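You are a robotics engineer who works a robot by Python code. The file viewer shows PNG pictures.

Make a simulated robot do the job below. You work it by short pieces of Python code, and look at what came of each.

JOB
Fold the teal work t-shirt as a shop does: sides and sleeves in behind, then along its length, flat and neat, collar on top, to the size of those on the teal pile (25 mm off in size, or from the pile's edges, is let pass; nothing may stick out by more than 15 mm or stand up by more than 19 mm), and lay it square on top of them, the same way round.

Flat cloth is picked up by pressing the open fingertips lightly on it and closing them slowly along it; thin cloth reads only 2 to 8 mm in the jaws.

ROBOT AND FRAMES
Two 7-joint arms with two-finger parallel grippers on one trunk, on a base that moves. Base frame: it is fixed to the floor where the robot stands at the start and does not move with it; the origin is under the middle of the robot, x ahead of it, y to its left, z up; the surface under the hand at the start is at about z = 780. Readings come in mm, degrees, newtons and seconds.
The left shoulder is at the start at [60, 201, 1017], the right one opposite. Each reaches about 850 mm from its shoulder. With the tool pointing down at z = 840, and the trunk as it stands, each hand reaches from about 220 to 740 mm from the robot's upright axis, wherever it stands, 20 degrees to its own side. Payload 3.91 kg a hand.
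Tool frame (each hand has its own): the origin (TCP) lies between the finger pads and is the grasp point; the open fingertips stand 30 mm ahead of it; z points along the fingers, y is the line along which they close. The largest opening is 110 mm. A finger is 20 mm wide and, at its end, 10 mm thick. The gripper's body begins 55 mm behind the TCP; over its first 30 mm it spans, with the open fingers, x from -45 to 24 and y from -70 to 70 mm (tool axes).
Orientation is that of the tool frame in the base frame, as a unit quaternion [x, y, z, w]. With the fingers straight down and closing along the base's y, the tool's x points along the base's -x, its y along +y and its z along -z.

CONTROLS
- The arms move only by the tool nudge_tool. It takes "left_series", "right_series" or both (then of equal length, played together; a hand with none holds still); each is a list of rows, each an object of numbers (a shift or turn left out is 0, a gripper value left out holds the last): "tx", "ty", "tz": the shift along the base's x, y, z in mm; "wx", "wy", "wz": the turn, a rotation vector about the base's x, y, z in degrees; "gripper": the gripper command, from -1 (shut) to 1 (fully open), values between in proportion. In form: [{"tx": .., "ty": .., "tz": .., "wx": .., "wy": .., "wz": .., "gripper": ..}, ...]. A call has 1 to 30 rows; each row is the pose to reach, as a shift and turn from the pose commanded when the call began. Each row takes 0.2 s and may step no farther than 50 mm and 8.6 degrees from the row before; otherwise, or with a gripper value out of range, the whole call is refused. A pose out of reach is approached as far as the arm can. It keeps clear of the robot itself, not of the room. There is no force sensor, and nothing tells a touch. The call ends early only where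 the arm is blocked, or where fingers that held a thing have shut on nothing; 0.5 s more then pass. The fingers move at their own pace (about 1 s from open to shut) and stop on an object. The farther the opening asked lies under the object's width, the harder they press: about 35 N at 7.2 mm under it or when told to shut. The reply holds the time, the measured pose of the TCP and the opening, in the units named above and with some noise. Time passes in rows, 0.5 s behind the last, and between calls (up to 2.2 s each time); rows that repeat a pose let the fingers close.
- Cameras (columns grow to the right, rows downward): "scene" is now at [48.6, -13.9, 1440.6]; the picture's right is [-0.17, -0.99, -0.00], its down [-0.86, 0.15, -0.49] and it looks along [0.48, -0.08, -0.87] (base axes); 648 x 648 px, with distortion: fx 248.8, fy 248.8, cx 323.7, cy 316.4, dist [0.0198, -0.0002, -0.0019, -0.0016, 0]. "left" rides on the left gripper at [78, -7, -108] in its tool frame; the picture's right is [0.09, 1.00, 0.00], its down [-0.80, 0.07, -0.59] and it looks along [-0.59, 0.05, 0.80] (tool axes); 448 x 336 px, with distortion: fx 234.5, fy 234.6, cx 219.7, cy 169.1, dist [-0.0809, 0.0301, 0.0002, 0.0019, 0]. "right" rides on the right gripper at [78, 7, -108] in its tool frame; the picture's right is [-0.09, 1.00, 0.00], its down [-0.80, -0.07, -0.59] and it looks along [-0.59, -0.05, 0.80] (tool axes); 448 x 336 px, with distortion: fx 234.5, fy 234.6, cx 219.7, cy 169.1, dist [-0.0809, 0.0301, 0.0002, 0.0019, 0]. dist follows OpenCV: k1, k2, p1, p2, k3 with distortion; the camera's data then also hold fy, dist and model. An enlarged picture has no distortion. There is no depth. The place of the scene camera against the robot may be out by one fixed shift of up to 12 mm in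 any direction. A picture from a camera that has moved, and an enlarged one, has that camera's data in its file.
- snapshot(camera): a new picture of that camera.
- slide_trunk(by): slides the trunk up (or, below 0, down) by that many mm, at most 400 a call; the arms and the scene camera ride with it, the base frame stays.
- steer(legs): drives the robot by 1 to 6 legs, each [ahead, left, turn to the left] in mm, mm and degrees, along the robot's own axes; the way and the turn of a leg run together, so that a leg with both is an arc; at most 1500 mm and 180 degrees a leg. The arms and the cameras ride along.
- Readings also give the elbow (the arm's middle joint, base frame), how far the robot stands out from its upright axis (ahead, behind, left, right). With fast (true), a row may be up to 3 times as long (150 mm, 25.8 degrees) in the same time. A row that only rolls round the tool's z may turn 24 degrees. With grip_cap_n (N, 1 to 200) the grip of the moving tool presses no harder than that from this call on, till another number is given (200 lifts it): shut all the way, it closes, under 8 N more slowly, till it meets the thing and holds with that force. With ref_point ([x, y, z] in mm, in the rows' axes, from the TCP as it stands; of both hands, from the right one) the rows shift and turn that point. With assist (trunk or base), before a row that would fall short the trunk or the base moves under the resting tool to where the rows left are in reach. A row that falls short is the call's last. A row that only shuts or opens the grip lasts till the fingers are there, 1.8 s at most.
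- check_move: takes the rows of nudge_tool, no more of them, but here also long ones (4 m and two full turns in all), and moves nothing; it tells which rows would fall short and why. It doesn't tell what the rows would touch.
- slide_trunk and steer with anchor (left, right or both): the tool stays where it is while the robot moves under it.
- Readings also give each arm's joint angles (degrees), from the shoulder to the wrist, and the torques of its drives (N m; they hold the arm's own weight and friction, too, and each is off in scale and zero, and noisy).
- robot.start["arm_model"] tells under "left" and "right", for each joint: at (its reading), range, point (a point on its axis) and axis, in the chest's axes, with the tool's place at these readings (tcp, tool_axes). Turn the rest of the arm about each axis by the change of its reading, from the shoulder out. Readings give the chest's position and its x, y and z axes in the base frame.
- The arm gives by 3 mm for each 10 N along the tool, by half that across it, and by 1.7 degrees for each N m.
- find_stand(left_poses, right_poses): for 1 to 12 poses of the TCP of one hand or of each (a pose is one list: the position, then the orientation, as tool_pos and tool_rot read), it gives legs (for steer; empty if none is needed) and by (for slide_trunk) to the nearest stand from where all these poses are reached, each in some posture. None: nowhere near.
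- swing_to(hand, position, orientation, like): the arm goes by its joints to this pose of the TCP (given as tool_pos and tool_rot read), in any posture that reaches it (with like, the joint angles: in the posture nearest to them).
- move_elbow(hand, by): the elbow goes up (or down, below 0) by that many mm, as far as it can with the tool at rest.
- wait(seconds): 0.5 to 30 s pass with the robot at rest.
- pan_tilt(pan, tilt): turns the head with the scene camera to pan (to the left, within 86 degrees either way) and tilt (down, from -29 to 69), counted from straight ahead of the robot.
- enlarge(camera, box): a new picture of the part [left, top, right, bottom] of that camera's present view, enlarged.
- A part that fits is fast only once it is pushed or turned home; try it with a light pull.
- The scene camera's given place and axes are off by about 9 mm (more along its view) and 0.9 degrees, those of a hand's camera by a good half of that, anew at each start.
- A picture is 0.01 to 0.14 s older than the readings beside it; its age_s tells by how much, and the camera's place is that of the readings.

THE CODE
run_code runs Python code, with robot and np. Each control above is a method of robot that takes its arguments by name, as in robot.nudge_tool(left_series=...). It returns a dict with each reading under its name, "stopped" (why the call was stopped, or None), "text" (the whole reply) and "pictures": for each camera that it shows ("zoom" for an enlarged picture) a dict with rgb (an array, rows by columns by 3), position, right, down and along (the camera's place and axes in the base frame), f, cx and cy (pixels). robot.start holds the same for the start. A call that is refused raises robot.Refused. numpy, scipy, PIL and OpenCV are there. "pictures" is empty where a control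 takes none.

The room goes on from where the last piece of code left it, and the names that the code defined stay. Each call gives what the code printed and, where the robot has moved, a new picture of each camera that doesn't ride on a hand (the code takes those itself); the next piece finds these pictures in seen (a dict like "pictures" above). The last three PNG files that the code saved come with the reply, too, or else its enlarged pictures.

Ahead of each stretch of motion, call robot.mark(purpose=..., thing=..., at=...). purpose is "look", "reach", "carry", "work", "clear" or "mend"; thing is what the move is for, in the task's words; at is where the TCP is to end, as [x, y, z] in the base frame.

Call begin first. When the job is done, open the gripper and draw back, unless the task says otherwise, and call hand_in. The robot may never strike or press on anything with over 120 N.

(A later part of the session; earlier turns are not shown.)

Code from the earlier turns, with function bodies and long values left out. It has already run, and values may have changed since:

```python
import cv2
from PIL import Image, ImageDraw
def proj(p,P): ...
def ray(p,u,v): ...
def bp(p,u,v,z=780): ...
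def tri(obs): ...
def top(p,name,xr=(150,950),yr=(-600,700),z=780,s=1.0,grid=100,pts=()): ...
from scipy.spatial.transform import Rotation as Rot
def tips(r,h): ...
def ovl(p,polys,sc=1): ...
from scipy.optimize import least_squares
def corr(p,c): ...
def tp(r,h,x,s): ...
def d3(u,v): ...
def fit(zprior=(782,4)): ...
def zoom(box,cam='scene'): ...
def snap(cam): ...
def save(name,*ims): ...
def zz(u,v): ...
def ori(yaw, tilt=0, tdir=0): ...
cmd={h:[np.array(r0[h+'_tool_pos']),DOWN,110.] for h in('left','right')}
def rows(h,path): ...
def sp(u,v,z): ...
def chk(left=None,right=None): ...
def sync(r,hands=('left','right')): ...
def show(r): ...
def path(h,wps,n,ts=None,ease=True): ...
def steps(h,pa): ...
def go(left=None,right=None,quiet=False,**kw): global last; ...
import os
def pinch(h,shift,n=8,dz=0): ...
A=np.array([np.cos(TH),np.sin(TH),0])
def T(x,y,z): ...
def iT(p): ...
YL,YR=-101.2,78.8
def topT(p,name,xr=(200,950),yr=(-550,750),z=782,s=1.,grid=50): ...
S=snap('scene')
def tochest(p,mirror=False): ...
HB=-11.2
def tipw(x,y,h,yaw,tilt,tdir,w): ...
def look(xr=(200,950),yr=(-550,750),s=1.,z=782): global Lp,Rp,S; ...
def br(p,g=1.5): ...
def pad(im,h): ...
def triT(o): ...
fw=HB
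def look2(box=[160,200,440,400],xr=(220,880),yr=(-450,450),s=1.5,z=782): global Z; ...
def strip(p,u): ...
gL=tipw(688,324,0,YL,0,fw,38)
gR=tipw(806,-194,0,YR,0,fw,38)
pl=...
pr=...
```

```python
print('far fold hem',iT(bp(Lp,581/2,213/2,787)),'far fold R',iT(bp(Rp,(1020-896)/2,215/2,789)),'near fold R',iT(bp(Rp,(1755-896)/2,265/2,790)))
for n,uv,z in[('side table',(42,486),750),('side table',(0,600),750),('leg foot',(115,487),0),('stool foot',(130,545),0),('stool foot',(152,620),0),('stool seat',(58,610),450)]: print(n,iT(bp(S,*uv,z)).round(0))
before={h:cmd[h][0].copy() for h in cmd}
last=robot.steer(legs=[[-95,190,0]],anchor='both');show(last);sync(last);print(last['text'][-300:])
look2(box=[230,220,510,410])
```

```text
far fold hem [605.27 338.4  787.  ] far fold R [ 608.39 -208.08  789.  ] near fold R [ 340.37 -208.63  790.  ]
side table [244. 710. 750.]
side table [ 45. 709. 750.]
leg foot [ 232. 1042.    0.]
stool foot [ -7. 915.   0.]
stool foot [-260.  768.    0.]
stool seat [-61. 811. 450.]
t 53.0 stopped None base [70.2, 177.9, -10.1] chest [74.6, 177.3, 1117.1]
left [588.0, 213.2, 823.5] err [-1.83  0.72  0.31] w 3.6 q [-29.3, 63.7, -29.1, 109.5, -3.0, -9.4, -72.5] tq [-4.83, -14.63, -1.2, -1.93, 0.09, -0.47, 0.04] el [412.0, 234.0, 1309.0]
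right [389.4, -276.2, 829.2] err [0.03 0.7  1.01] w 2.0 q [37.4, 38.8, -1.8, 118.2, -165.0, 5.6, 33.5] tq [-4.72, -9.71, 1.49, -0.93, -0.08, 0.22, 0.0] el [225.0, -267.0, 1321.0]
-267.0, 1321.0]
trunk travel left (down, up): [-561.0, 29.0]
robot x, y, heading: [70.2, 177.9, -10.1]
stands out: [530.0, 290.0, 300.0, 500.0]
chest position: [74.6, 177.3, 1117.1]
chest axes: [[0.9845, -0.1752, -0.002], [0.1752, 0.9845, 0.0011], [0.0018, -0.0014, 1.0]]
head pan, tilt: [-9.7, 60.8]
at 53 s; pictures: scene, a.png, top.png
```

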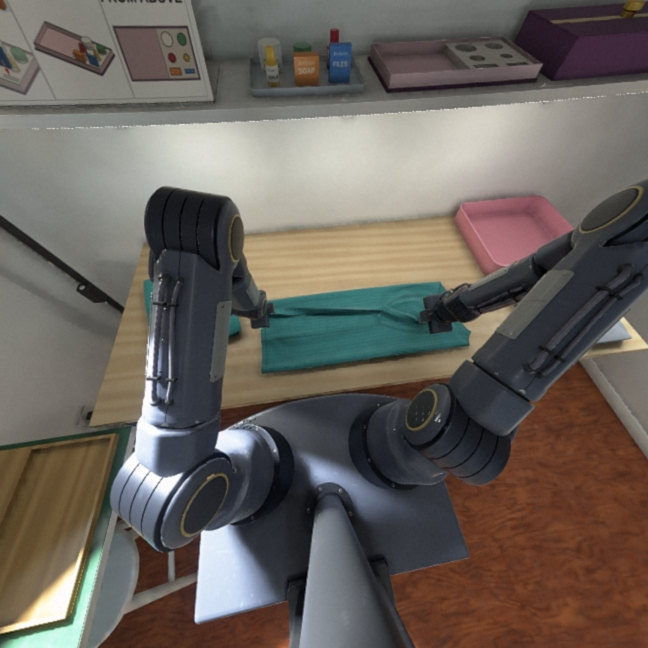

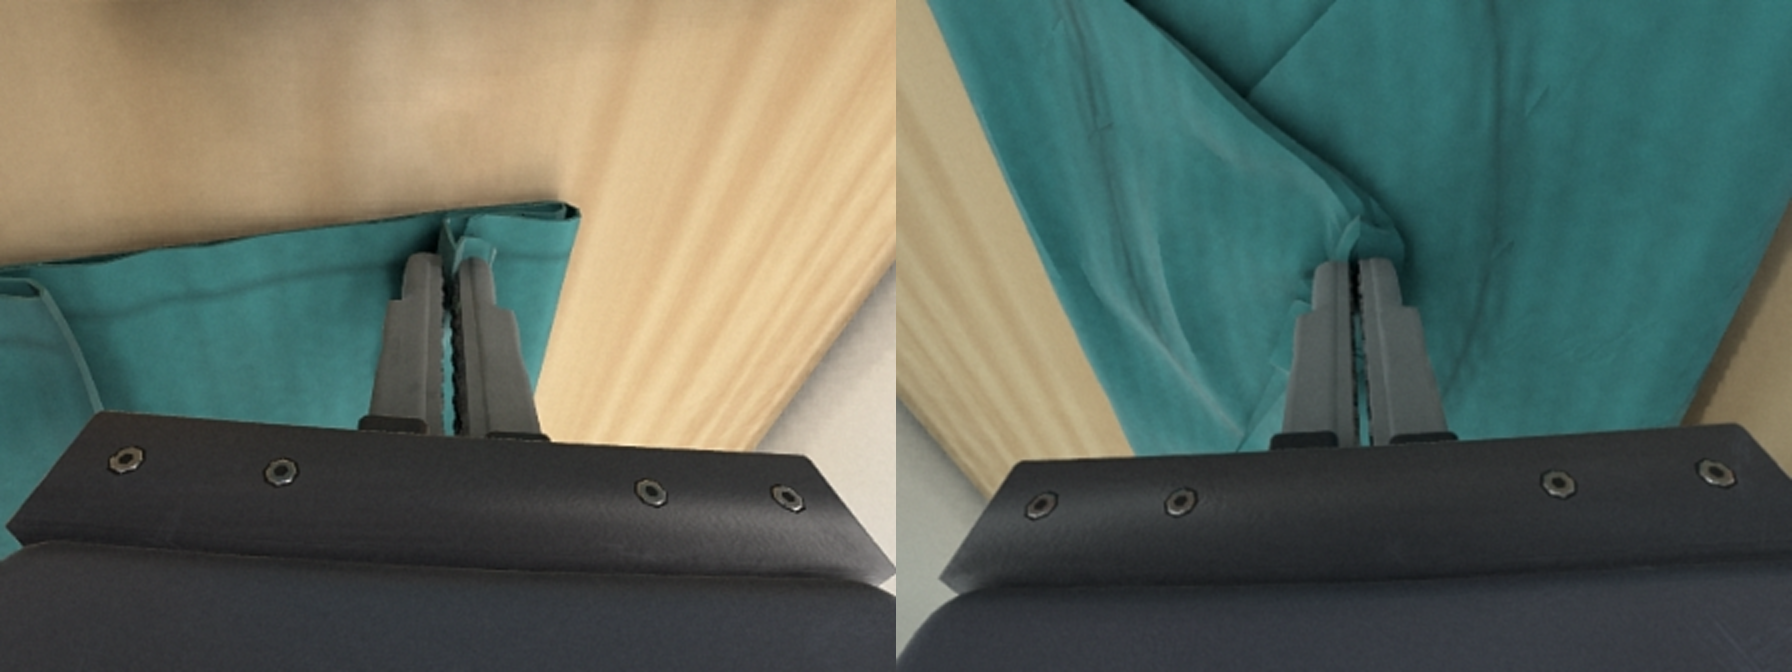

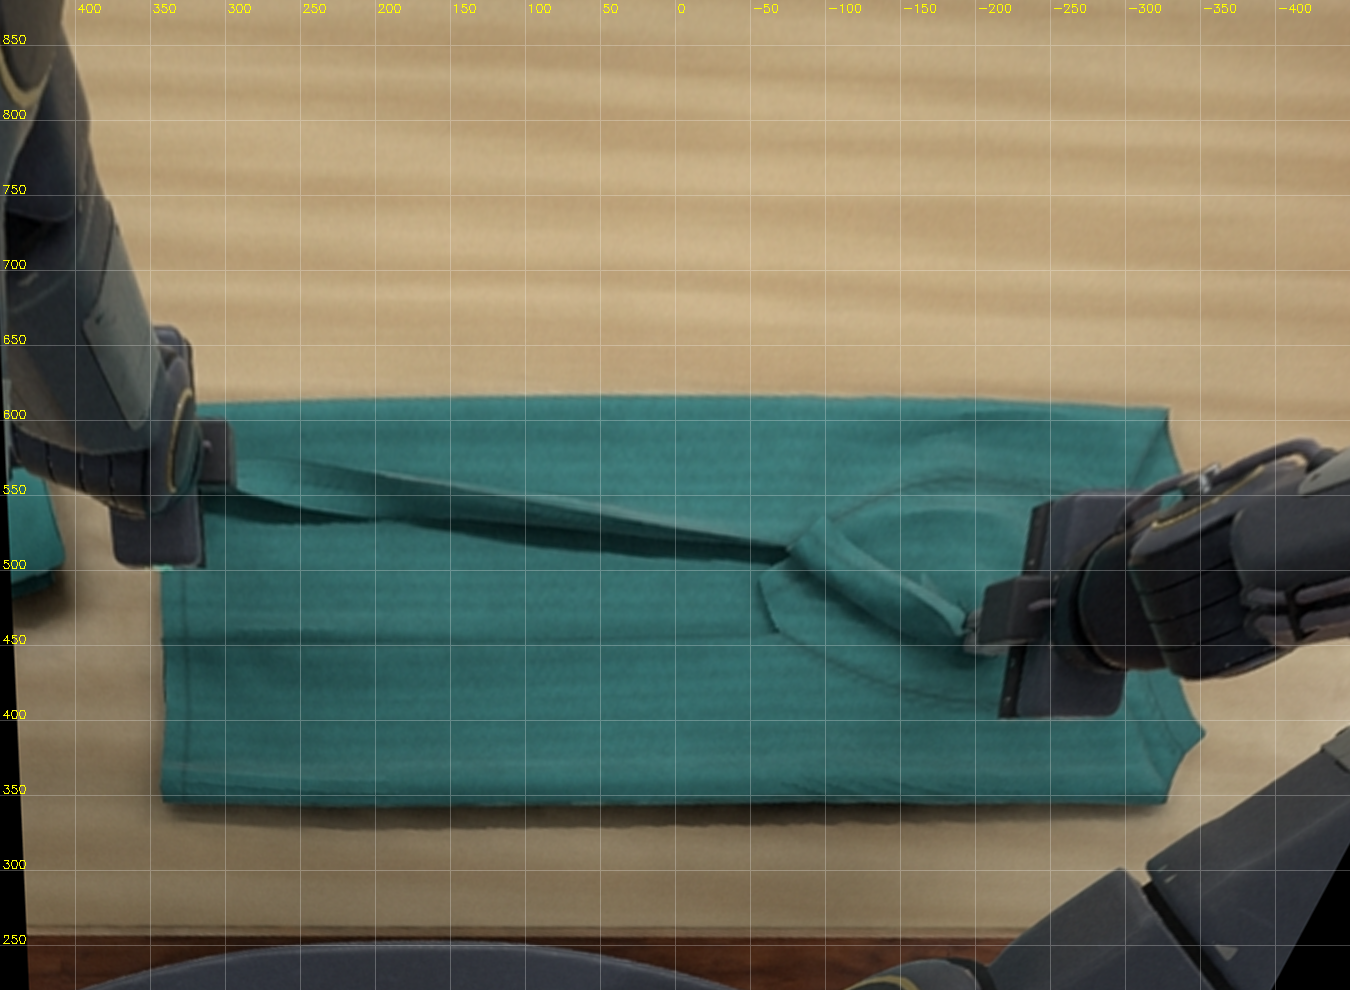

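```python
robot.mark(purpose='clear',thing='teal t-shirt, far side and sleeve',at=[float(a) for a in T(380,-196,860)])
ts=[.3,.55,.8,1]
pl=path('left',[tipw(545,323,15,YL,10,fw,40),tipw(520,323,11,YL,0,fw,36),tipw(498,323,10,YL,0,fw,16),tipw(485,323,48,YL,0,fw,16)],18,ts=ts,ease=False)
pr=path('right',[tipw(442,-196,18,YR,8,fw,40),tipw(415,-196,13,YR,0,fw,36),tipw(388,-196,12,YR,0,fw,16),tipw(380,-196,50,YR,0,fw,16)],18,ts=ts,ease=False)
t=robot.check_move(left_series=rows('left',pl),right_series=rows('right',pr))['text'];print(t)
if 'every row' in t:
    go(pl,pr);look2(box=[230,220,510,410])
```

```text
every row is in reach
t 57.9 stopped None base [70.2, 177.8, -10.1] chest [74.8, 177.7, 1116.9]
left [538.0, 223.9, 860.1] err [-0.5   1.26  0.1 ] w 15.0 q [-24.0, 53.8, -21.2, 104.4, -6.2, 27.7, -75.2] tq [-5.0, -14.69, -0.11, -2.83, -0.02, -0.07, 0.0] el [406.0, 288.0, 1343.0]
right [334.6, -265.5, 862.1] err [-0.09  0.58  0.1 ] w 17.4 q [-3.3, 42.9, -49.5, 117.8, -140.7, -23.5, 21.6] tq [-6.12, -7.19, -1.11, -1.58, 0.0, 0.03, 0.01] el [310.0, -142.0, 1354.0]
at 58 s; pictures: scene, a.png, top.png
```

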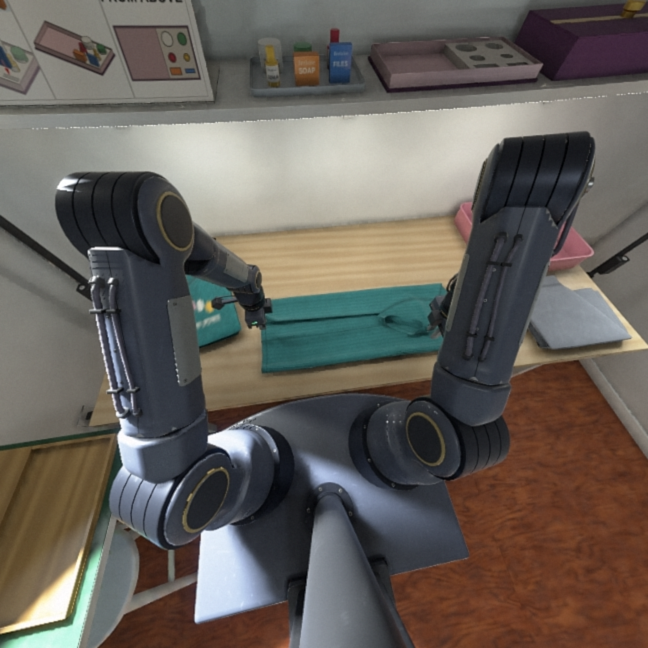

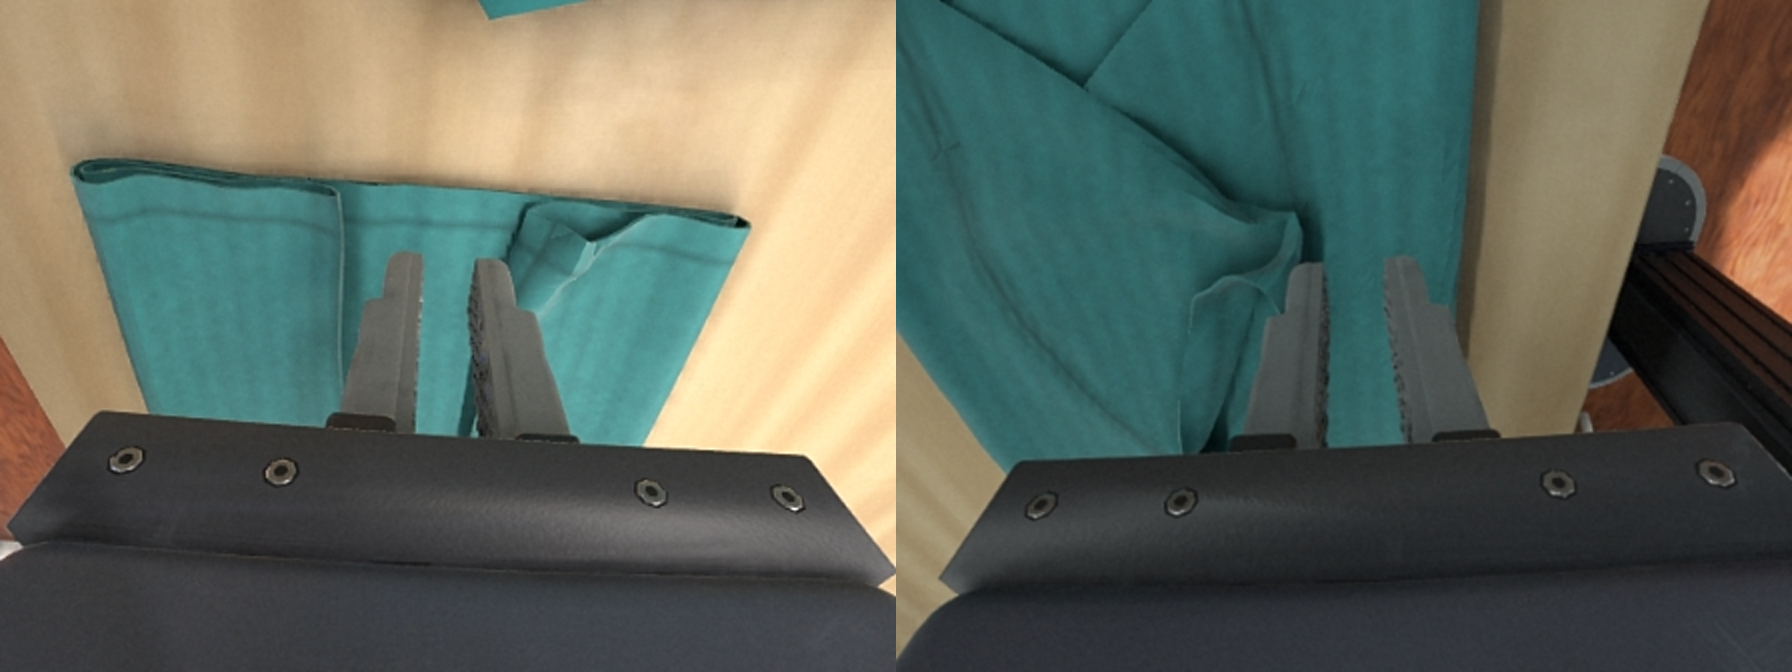

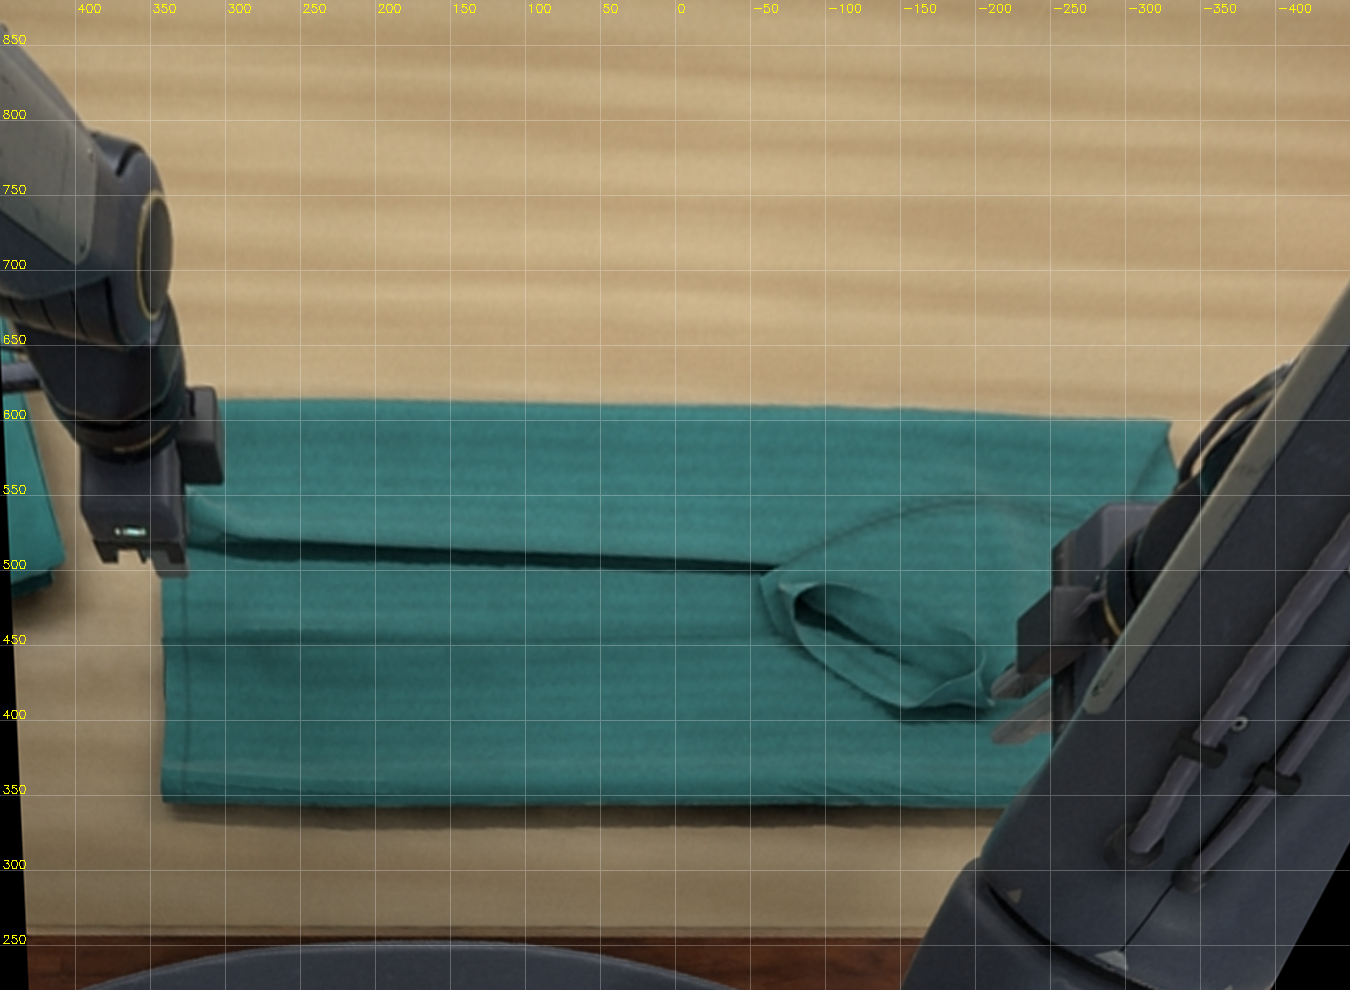

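```python
Za=zoom([370,285,445,360]);Zc=zoom([90,80,240,230],'right');Zd=zoom([230,80,390,200],'left');Zb=zoom([250,290,310,350])
save('a.png',br(Za),pad(cv2.resize(br(Zc),None,fx=1.9,fy=1.9,interpolation=cv2.INTER_CUBIC),648))
save('b.png',br(Zb),pad(cv2.resize(br(Zd),None,fx=1.9,fy=1.9,interpolation=cv2.INTER_CUBIC),648))
```

```text
at 58 s; pictures: a.png, b.png
```

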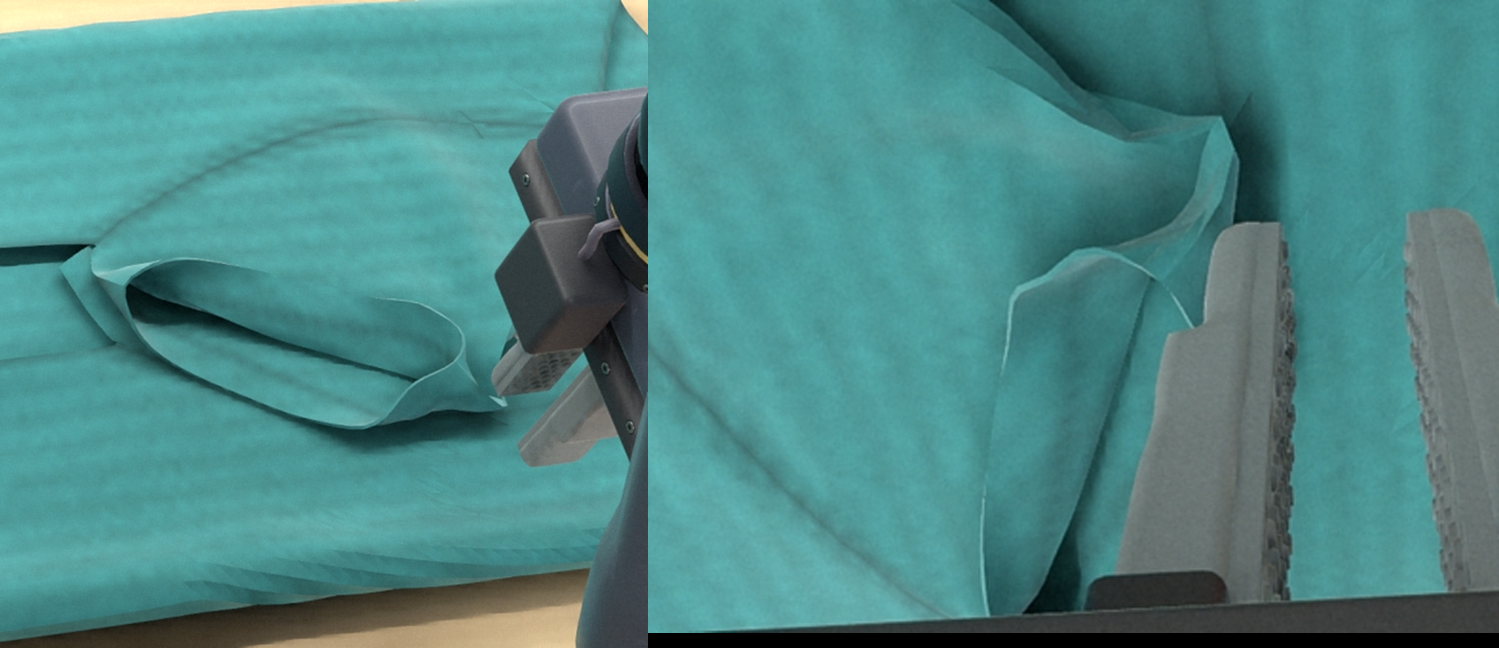

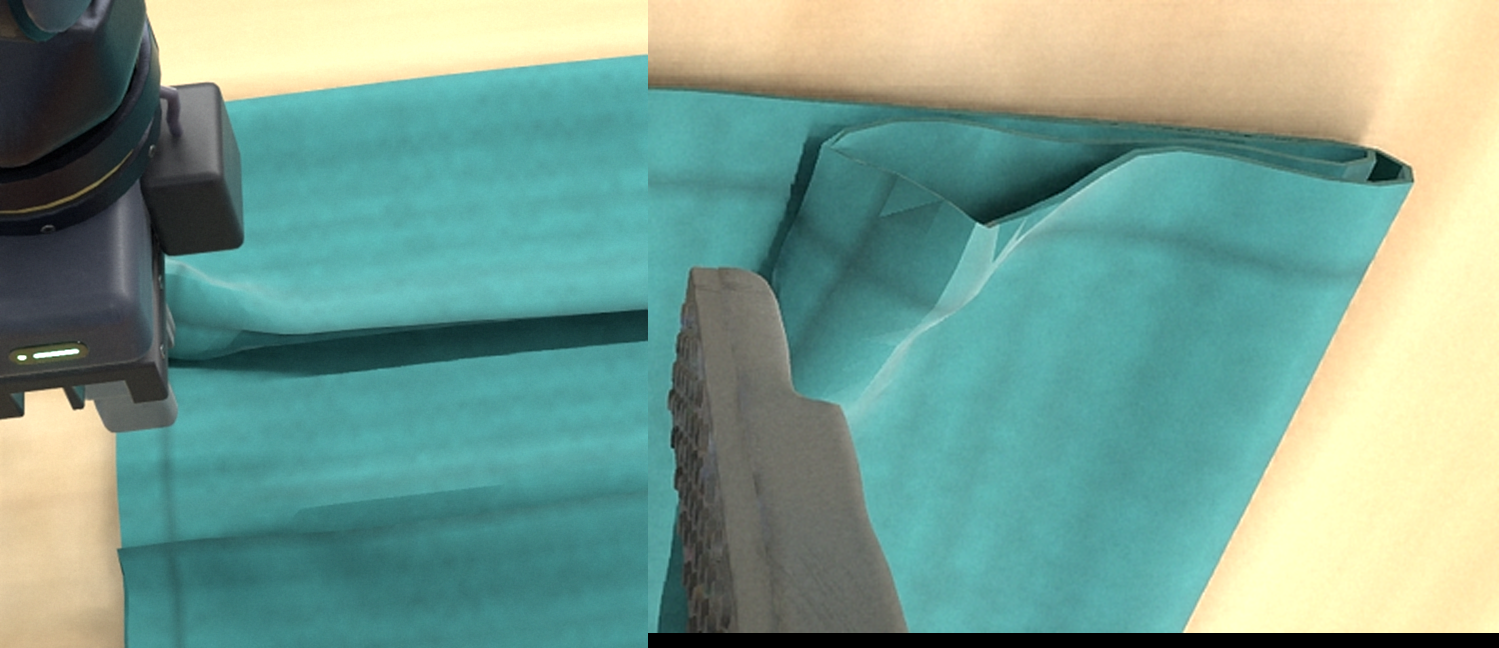

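```python
Y0=HB
strokeR=[tipw(490,-180,60,10,0,0,36),tipw(512,-174,14,-25,0,0,44),tipw(420,-128,11,-25,0,0,44),tipw(420,-90,70,-20,0,0,44)]
chk(None,strokeR)
chk([tipw(380,313,28,Y0,0,0,44)]*6,strokeR+[tipw(570,200,80,Y0,0,0,44),tipw(570,313,28,Y0,0,0,44)])
print(last['right_joint angles'])
```

```text
every row is in reach
right hand would fall short: row 5, 6 (row 5: the arm would meet the other arm; short by 67.0 mm and 2.0 degrees; the last pose is in reach with the trunk moved by -250.0 mm; with assist the robot looks for a place from which the rows are in reach)
[-3.3, 42.9, -49.5, 117.8, -140.7, -23.5, 21.6]
at 58 s; pictures: scene
```

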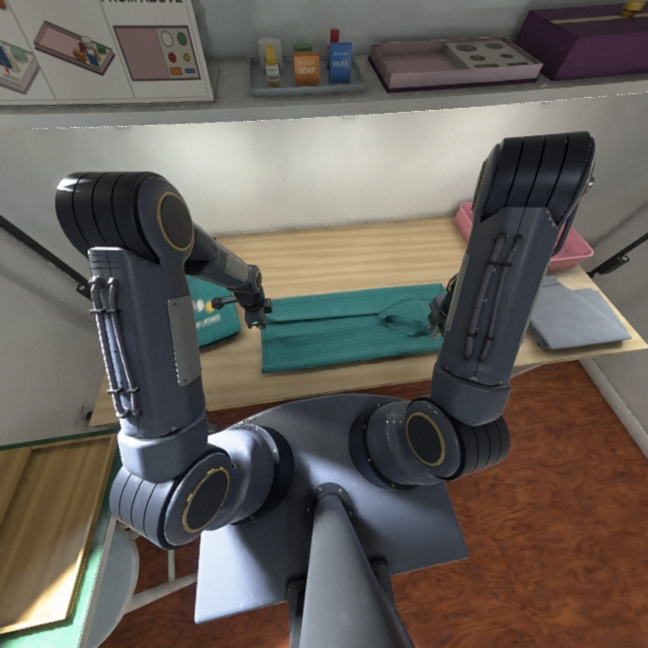

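```python
robot.mark(purpose='work',thing='teal t-shirt, smoothing the far cuff',at=[float(a) for a in T(420,-128,823)])
pr=path('right',[tipw(495,-178,56,-8,0,0,40),tipw(512,-174,14,-25,0,0,44)],16,ts=[.78,1],ease=False)
pl=path('left',[tipw(400,315,62,Y0-12,0,0,40),tipw(382,313,45,Y0,0,0,44)],16,ts=[.8,1])
print(steps('right',pr),steps('left',pl));go(pl,pr,quiet=True)
pr=path('right',[tipw(470,-153,11,-25,0,0,44),tipw(418,-127,11,-25,0,0,44),tipw(410,-105,65,-22,0,0,44)],13,ts=[.35,.72,1],ease=False)
go(None,pr);look2(box=[230,220,510,410])
```

```text
(np.float64(16.318194062439225), np.float64(6.955128205128222)) (np.float64(7.902490909411466), np.float64(7.293457031249987))
t 65.0 stopped None base [70.2, 177.8, -10.1] chest [74.8, 178.0, 1117.6]
left [435.4, 234.5, 856.9] err [-0.12  1.66 -0.1 ] w 44.0 q [-41.2, 54.6, -34.2, 124.6, 32.9, 15.2, -15.6] tq [-3.56, -11.87, -0.7, -1.27, 0.05, 0.01, -0.02] el [353.0, 228.0, 1364.0]
right [382.0, -181.9, 877.3] err [0.2  0.74 0.3 ] w 44.4 q [-32.2, 62.2, -69.9, 120.5, -112.1, -40.7, 116.7] tq [-6.14, -6.96, -2.38, -1.44, 0.0, -0.07, 0.02] el [362.0, 20.0, 1321.0]
at 65 s; pictures: scene, a.png, top.png
```

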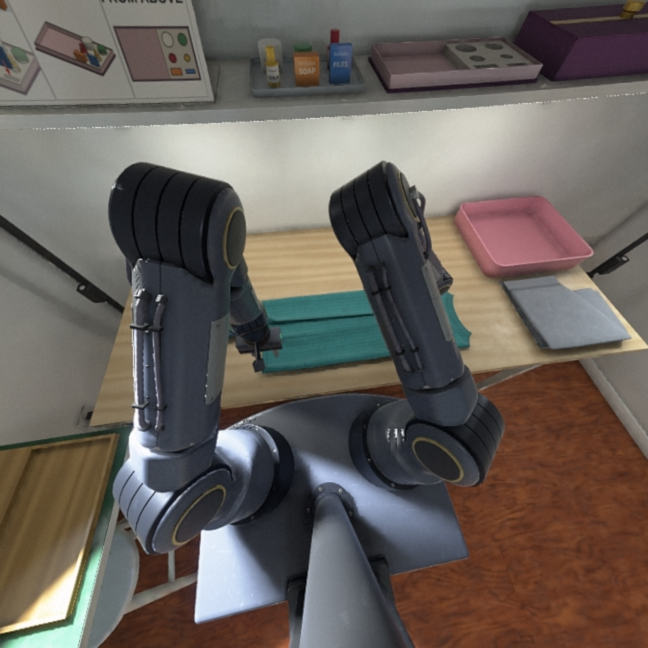

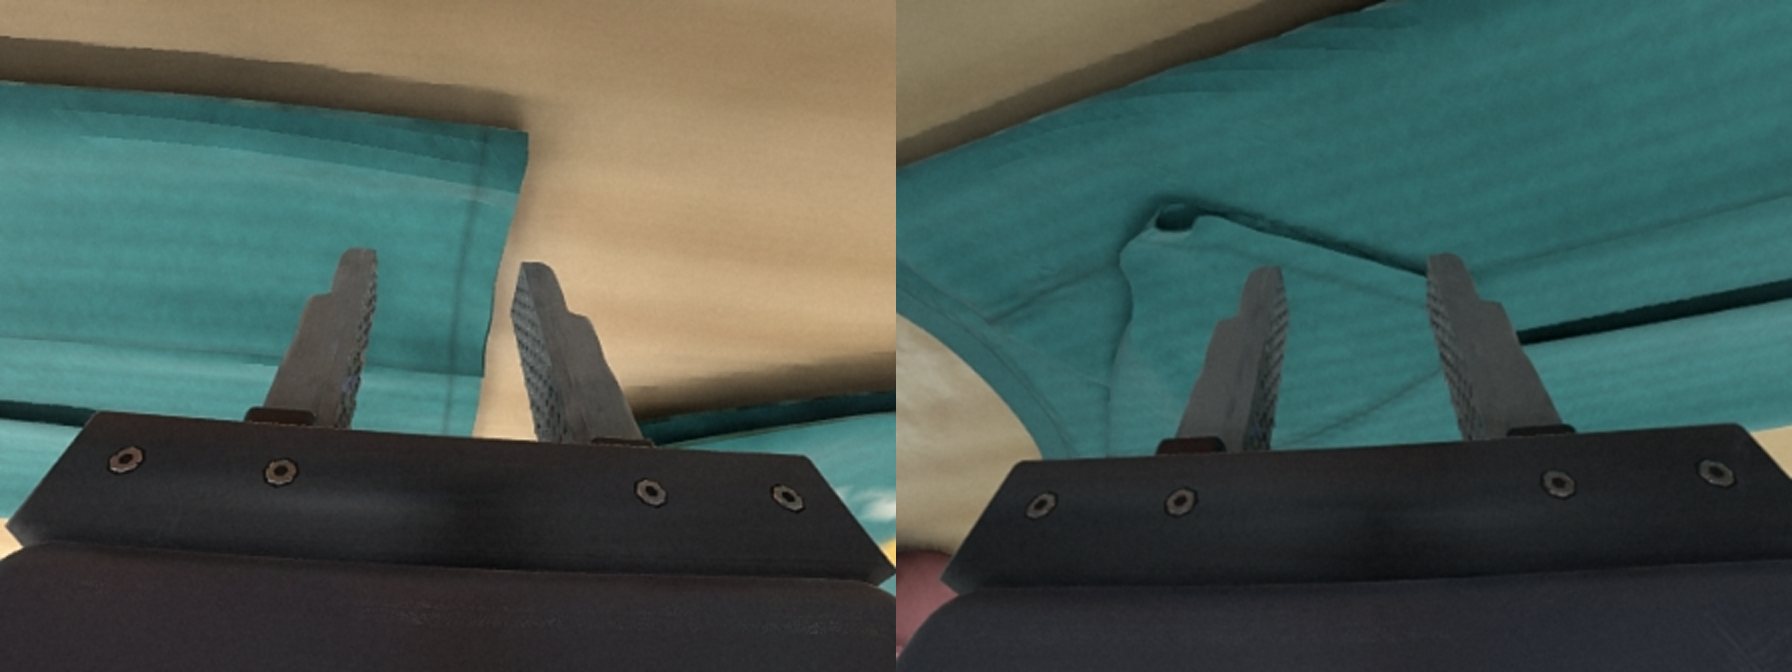

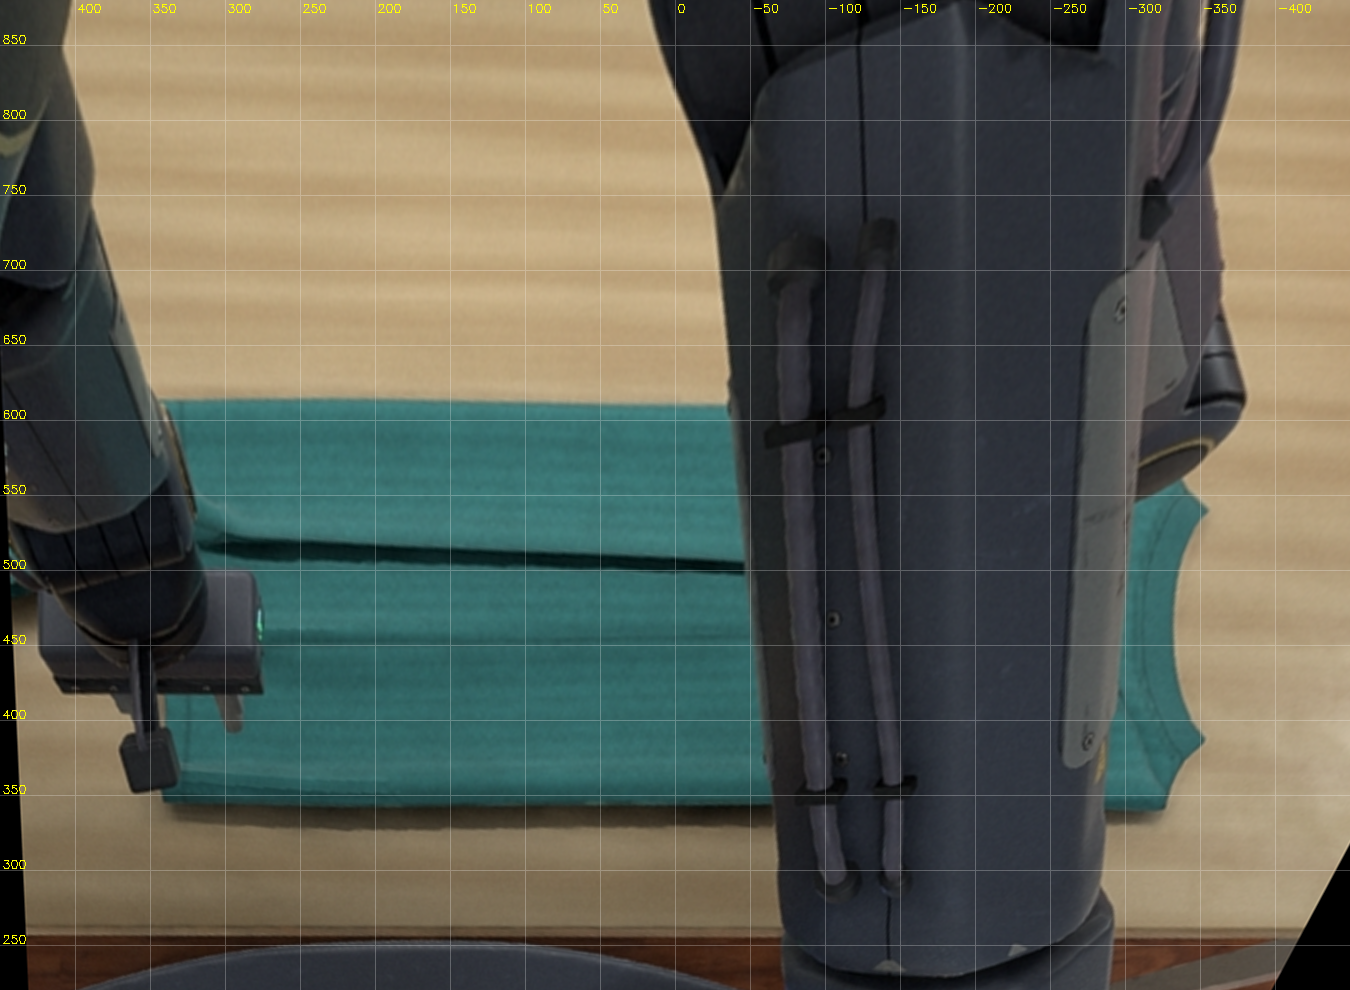

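```python
AM=robot.start['arm_model']
def fk(h,q,ch=None):
    m=AM[h];Rm=np.eye(3);t=np.zeros(3);pts=[]
    for i in range(7):
        p=np.array(m['point'][i]);a=np.array(m['axis'][i]);a=a/np.linalg.norm(a)
        pts.append(Rm@p+t)
        Ri=Rot.from_rotvec(a*np.radians(q[i]-m['at'][i])).as_matrix()
        t=t+Rm@(p-Ri@p);Rm=Rm@Ri
    tcp=Rm@np.array(m['tcp'])+t;Rt=Rm@np.array(m['tool_axes']).T
    cp,ca=ch if ch is not None else (np.array(last['chest position']),np.array(last['chest axes']))
    return ca.T@tcp+cp,ca.T@Rt,np.array(pts)@ca+cp
for h in cmd: print(fk(h,last[h+'_joint angles'])[0],last[h+'_tool_pos'])
def ik(h,p,R,q0,ch=None,wq=.02,el=None):
    lo,hi=np.array(AM[h]['range']).T;Rm=R.as_matrix();q0=np.array(q0,float)
    def res(q):
        t,Rt,pts=fk(h,q,ch)
        return np.r_[t-p,Rot.from_matrix(Rt@Rm.T).as_rotvec()*300,(q-q0)*wq]
    f=least_squares(res,np.clip(q0,lo+2,hi-2),bounds=(lo+1,hi-1));return f.x,np.abs(f.fun[:6]).max()
def caps(h,q,ch=None):
    t,Rt,P=fk(h,q,ch)
    return [(P[1],P[3],65),(P[3],P[5],55),(P[5],t-Rt[:,2]*110,48),(t+Rt@[-10,-45,-85],t+Rt@[-10,45,-85],38),(t+Rt@[40,0,-130],t+Rt@[80,0,-115],22)]
def clear(ql,qr,ch=None):
    s=np.linspace(0,1,12)[:,None];o=1e9
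    for a,b,r in caps('left',ql,ch):
        for c,d,r2 in caps('right',qr,ch):
            o=min(o,np.linalg.norm((a+s*(b-a))[:,None]-(c+s*(d-c))[None],axis=2).min()-r-r2)
    return o
pR=tipw(570,313,45,Y0,0,0,44)
for q0 in([30,50,10,70,-10,60,30],[40,60,30,70,-30,60,30],[50,70,45,70,-50,60,30],[20,55,-10,70,10,60,30]):
    q,e=ik('right',pR[0],pR[1],q0);print(q.round(0),round(e,2),iT(fk('right',q)[2][3]).round(0),clear(last['left_joint angles'],q))
```

```text
[435.01 235.36 857.65] [435.4, 234.5, 856.9]
[ 381.11 -181.52  878.12] [382.0, -181.9, 877.3]
[-27.  79.   6.  57. -28.  58.  48.] 0.0 [ 394.  117. 1229.] 38.91541830322143
[-20.  81.  23.  57. -47.  63.  56.] 0.0 [ 414.   83. 1205.] 38.91570958316203
[-13.  85.  38.  57. -64.  70.  61.] 0.01 [ 428.   57. 1171.] 38.91544475196896
[-35.  80. -10.  57.  -8.  55.  39.] 0.0 [ 371.  153. 1241.] 21.79111691447568
at 65 s; pictures: none, as the robot has not moved
```

```python
pR=tipw(570,270,85,Y0,0,0,44)
q1,e=ik('right',pR[0],pR[1],[-20,75,15,60,-40,63,50]);q0=np.array(last['right_joint angles']);print(q1.round(0))
for s in np.linspace(0,1,11):
    q=q0+s*(q1-q0);t,Rt,P=fk('right',q);print(round(s,1),iT(t+30*Rt[:,2]).round(0),Rt[:,2].round(2),'wrist',iT(P[5]).round(0),'el',iT(P[3]).round(0),round(clear(last['left_joint angles'],q)))
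```

```text
[-19.  71.  16.  66. -39.  60.  52.]
0.0 [ 409. -104.  848.] [ 0.  0. -1.] wrist [ 409. -105. 1083.] el [ 353.   90. 1320.] 83
0.1 [473. -86. 829.] [ 0.13 -0.07 -0.99] wrist [ 440.  -76. 1062.] el [ 358.   88. 1314.] 88
0.2 [530. -58. 816.] [ 0.25 -0.12 -0.96] wrist [ 468.  -41. 1042.] el [ 364.   85. 1308.] 94
0.3 [578. -22. 810.] [ 0.34 -0.16 -0.93] wrist [ 491.   -1. 1027.] el [ 369.   82. 1302.] 99
0.4 [613.  17. 808.] [ 0.41 -0.19 -0.89] wrist [ 510.   43. 1017.] el [ 374.   79. 1296.] 106
0.5 [635.  57. 808.] [ 0.43 -0.22 -0.87] wrist [ 525.   88. 1014.] el [ 379.   76. 1290.] 110
0.6 [644.  97. 811.] [ 0.42 -0.24 -0.88] wrist [ 537.  132. 1018.] el [ 384.   72. 1283.] 114
0.7 [640. 138. 817.] [ 0.36 -0.23 -0.9 ] wrist [ 547.  175. 1029.] el [ 389.   69. 1277.] 100
0.8 [626. 181. 826.] [ 0.27 -0.19 -0.94] wrist [ 555.  213. 1047.] el [ 394.   65. 1270.] 74
0.9 [601. 226. 841.] [ 0.15 -0.11 -0.98] wrist [ 562.  245. 1072.] el [ 398.   61. 1263.] 55
1.0 [570. 270. 867.] [-0. -0. -1.] wrist [ 570.  270. 1102.] el [ 402.   57. 1256.] 48
at 65 s; pictures: none, as the robot has not moved
```

```python
robot.mark(purpose='reach',thing='teal t-shirt, hem corners',at=[float(a) for a in T(570,313,813)])
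pR=tipw(570,275,135,Y0,0,0,44)
q1,e=ik('right',pR[0],pR[1],[-18,68,18,62,-40,65,52])
print(min(fk('right',q0+s*(q1-q0))[0][2] for s in np.linspace(0,1,21)),q1)
last=robot.swing_to(hand='right',position=[float(a) for a in pR[0]],orientation=[float(a) for a in pR[1].as_quat()],like=[float(a) for a in q1]);show(last);sync(last,['right'])
pl=path('left',[tipw(381,313,30,Y0,0,0,44)],7);pr=path('right',[tipw(570,308,65,Y0,0,0,44),tipw(570,313,32,Y0,0,0,44)],7)
t=robot.check_move(left_series=rows('left',pl),right_series=rows('right',pr))['text'];print(t)
if 'every row' in t: go(pl,pr)
look2(box=[130,220,480,410],yr=(-400,700),s=1.25)
```

```text
845.5627557250206 [-19.9   67.27  19.49  64.51 -39.11  66.44  51.88]
t 68.8 stopped None base [70.2, 177.8, -10.1] chest [75.2, 178.6, 1116.8]
left [435.4, 235.0, 856.9] err [-0.12  2.16 -0.1 ] w 44.0 q [-41.4, 54.5, -34.3, 124.8, 32.9, 15.3, -15.6] tq [-3.61, -11.76, -0.9, -1.29, 0.02, 0.0, 0.01] el [352.0, 229.0, 1364.0]
right [613.1, 158.9, 947.0] err [231.3  341.54  70.  ] w 44.4 q [-20.0, 66.9, 19.5, 64.9, -39.2, 66.3, 52.2] tq [-8.76, -12.66, 2.6, -3.36, 0.01, -0.04, 0.03] el [394.0, -28.0, 1278.0]
every row is in reach
t 71.1 stopped None base [70.2, 177.8, -10.1] chest [75.3, 178.8, 1116.8]
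left [434.3, 234.8, 841.8] err [-0.24  1.76 -0.2 ] w 44.0 q [-38.6, 56.5, -31.5, 124.3, 33.6, 12.4, -16.3] tq [-3.52, -12.25, -0.67, -1.15, 0.07, 0.03, -0.02] el [366.0, 228.0, 1353.0]
right [619.5, 196.0, 843.6] err [-0.44 -0.33 -0.4 ] w 44.4 q [-22.3, 81.2, 16.1, 56.9, -40.5, 59.4, 53.6] tq [-9.34, -13.46, 2.42, -3.16, 0.0, 0.0, 0.01] el [418.0, 16.0, 1209.0]
at 71 s; pictures: scene, a.png, top.png
```

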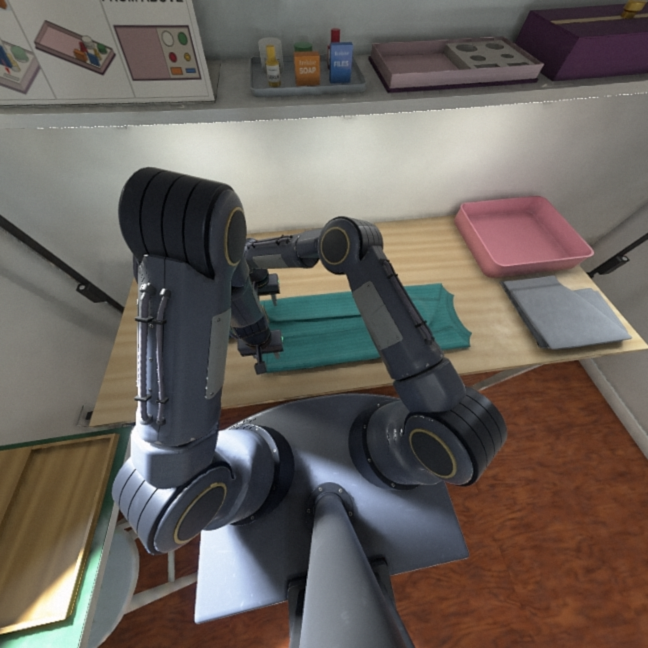

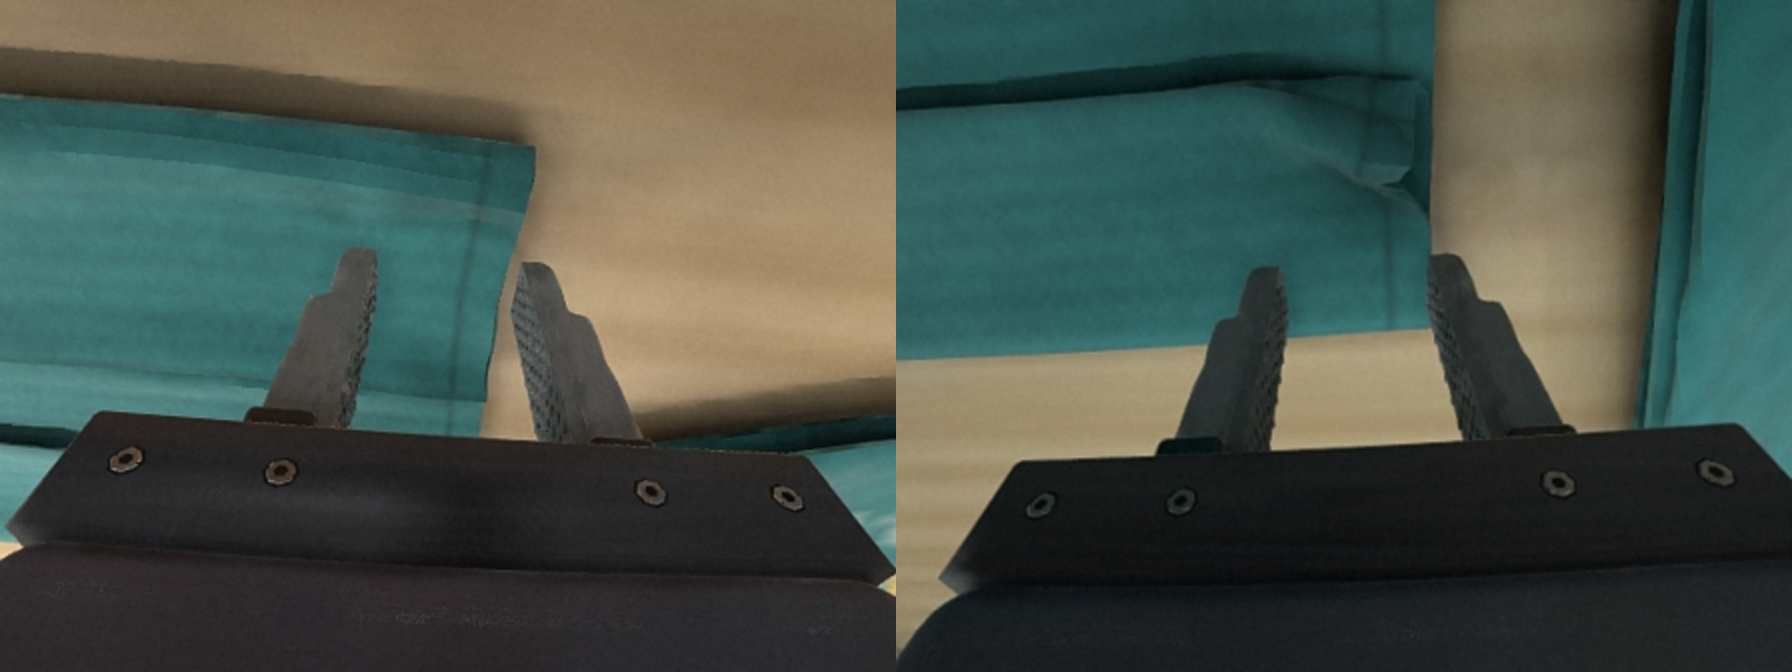

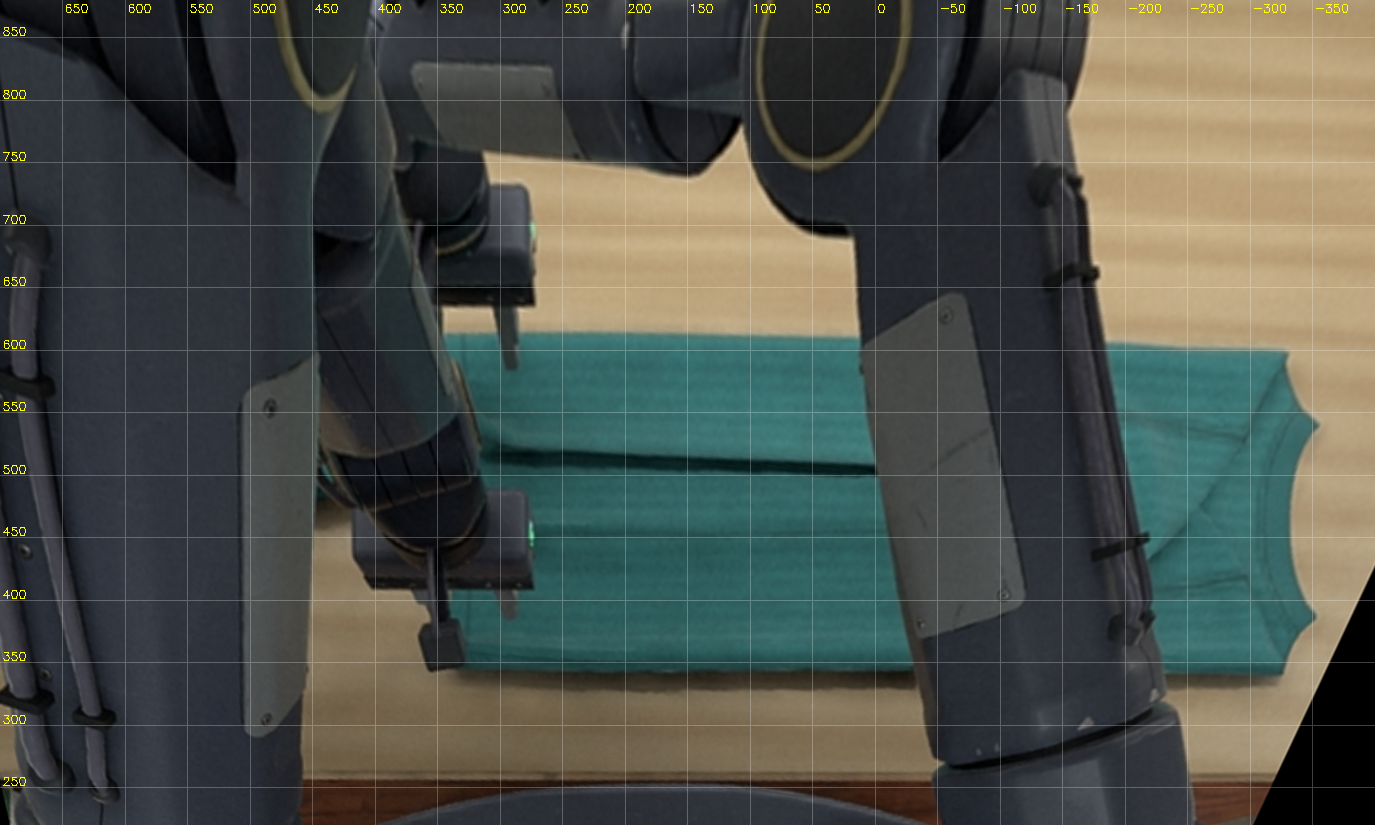

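```python
print([iT(bp(Lp,u/2,v/2,z)).round(1) for u,v,z in[(536,148,785),(503,270,786),(487,400,788)]],[iT(bp(Rp,(u-896)/2,v/2,z)).round(1) for u,v,z in[(1436,20,783),(1431,235,786),(1428,328,787),(900,358,788)]])
go(path('left',[tipw(381,309,0,Y0,0,0,44)],5),path('right',[tipw(570,311,0,Y0,0,0,44)],5))
look()
```

```text
[array([342.6, 340.9, 785. ]), array([387.1, 337.2, 786. ]), array([451.8, 340.3, 788. ])] [array([500.9, 341.2, 783. ]), array([566.8, 340.9, 786. ]), array([607.1, 340.8, 787. ]), array([602.7, 106.5, 788. ])]
t 72.4 stopped None base [70.2, 177.9, -10.1] chest [74.5, 178.9, 1117.2]
left [433.2, 231.1, 814.8] err [-0.56  1.99  2.8 ] w 44.0 q [-34.4, 60.8, -27.2, 122.6, 34.4, 7.8, -16.8] tq [-3.68, -10.16, 0.19, -0.8, 0.13, 0.4, 0.06] el [389.0, 226.0, 1330.0]
right [619.2, 194.7, 814.7] err [-0.35  0.34  2.7 ] w 44.4 q [-21.7, 84.5, 15.0, 55.6, -40.9, 56.8, 53.4] tq [-6.76, -10.38, 1.26, -2.33, -0.04, 0.02, -0.07] el [423.0, 19.0, 1191.0]
at 72 s; pictures: scene, a.png, top.png
```

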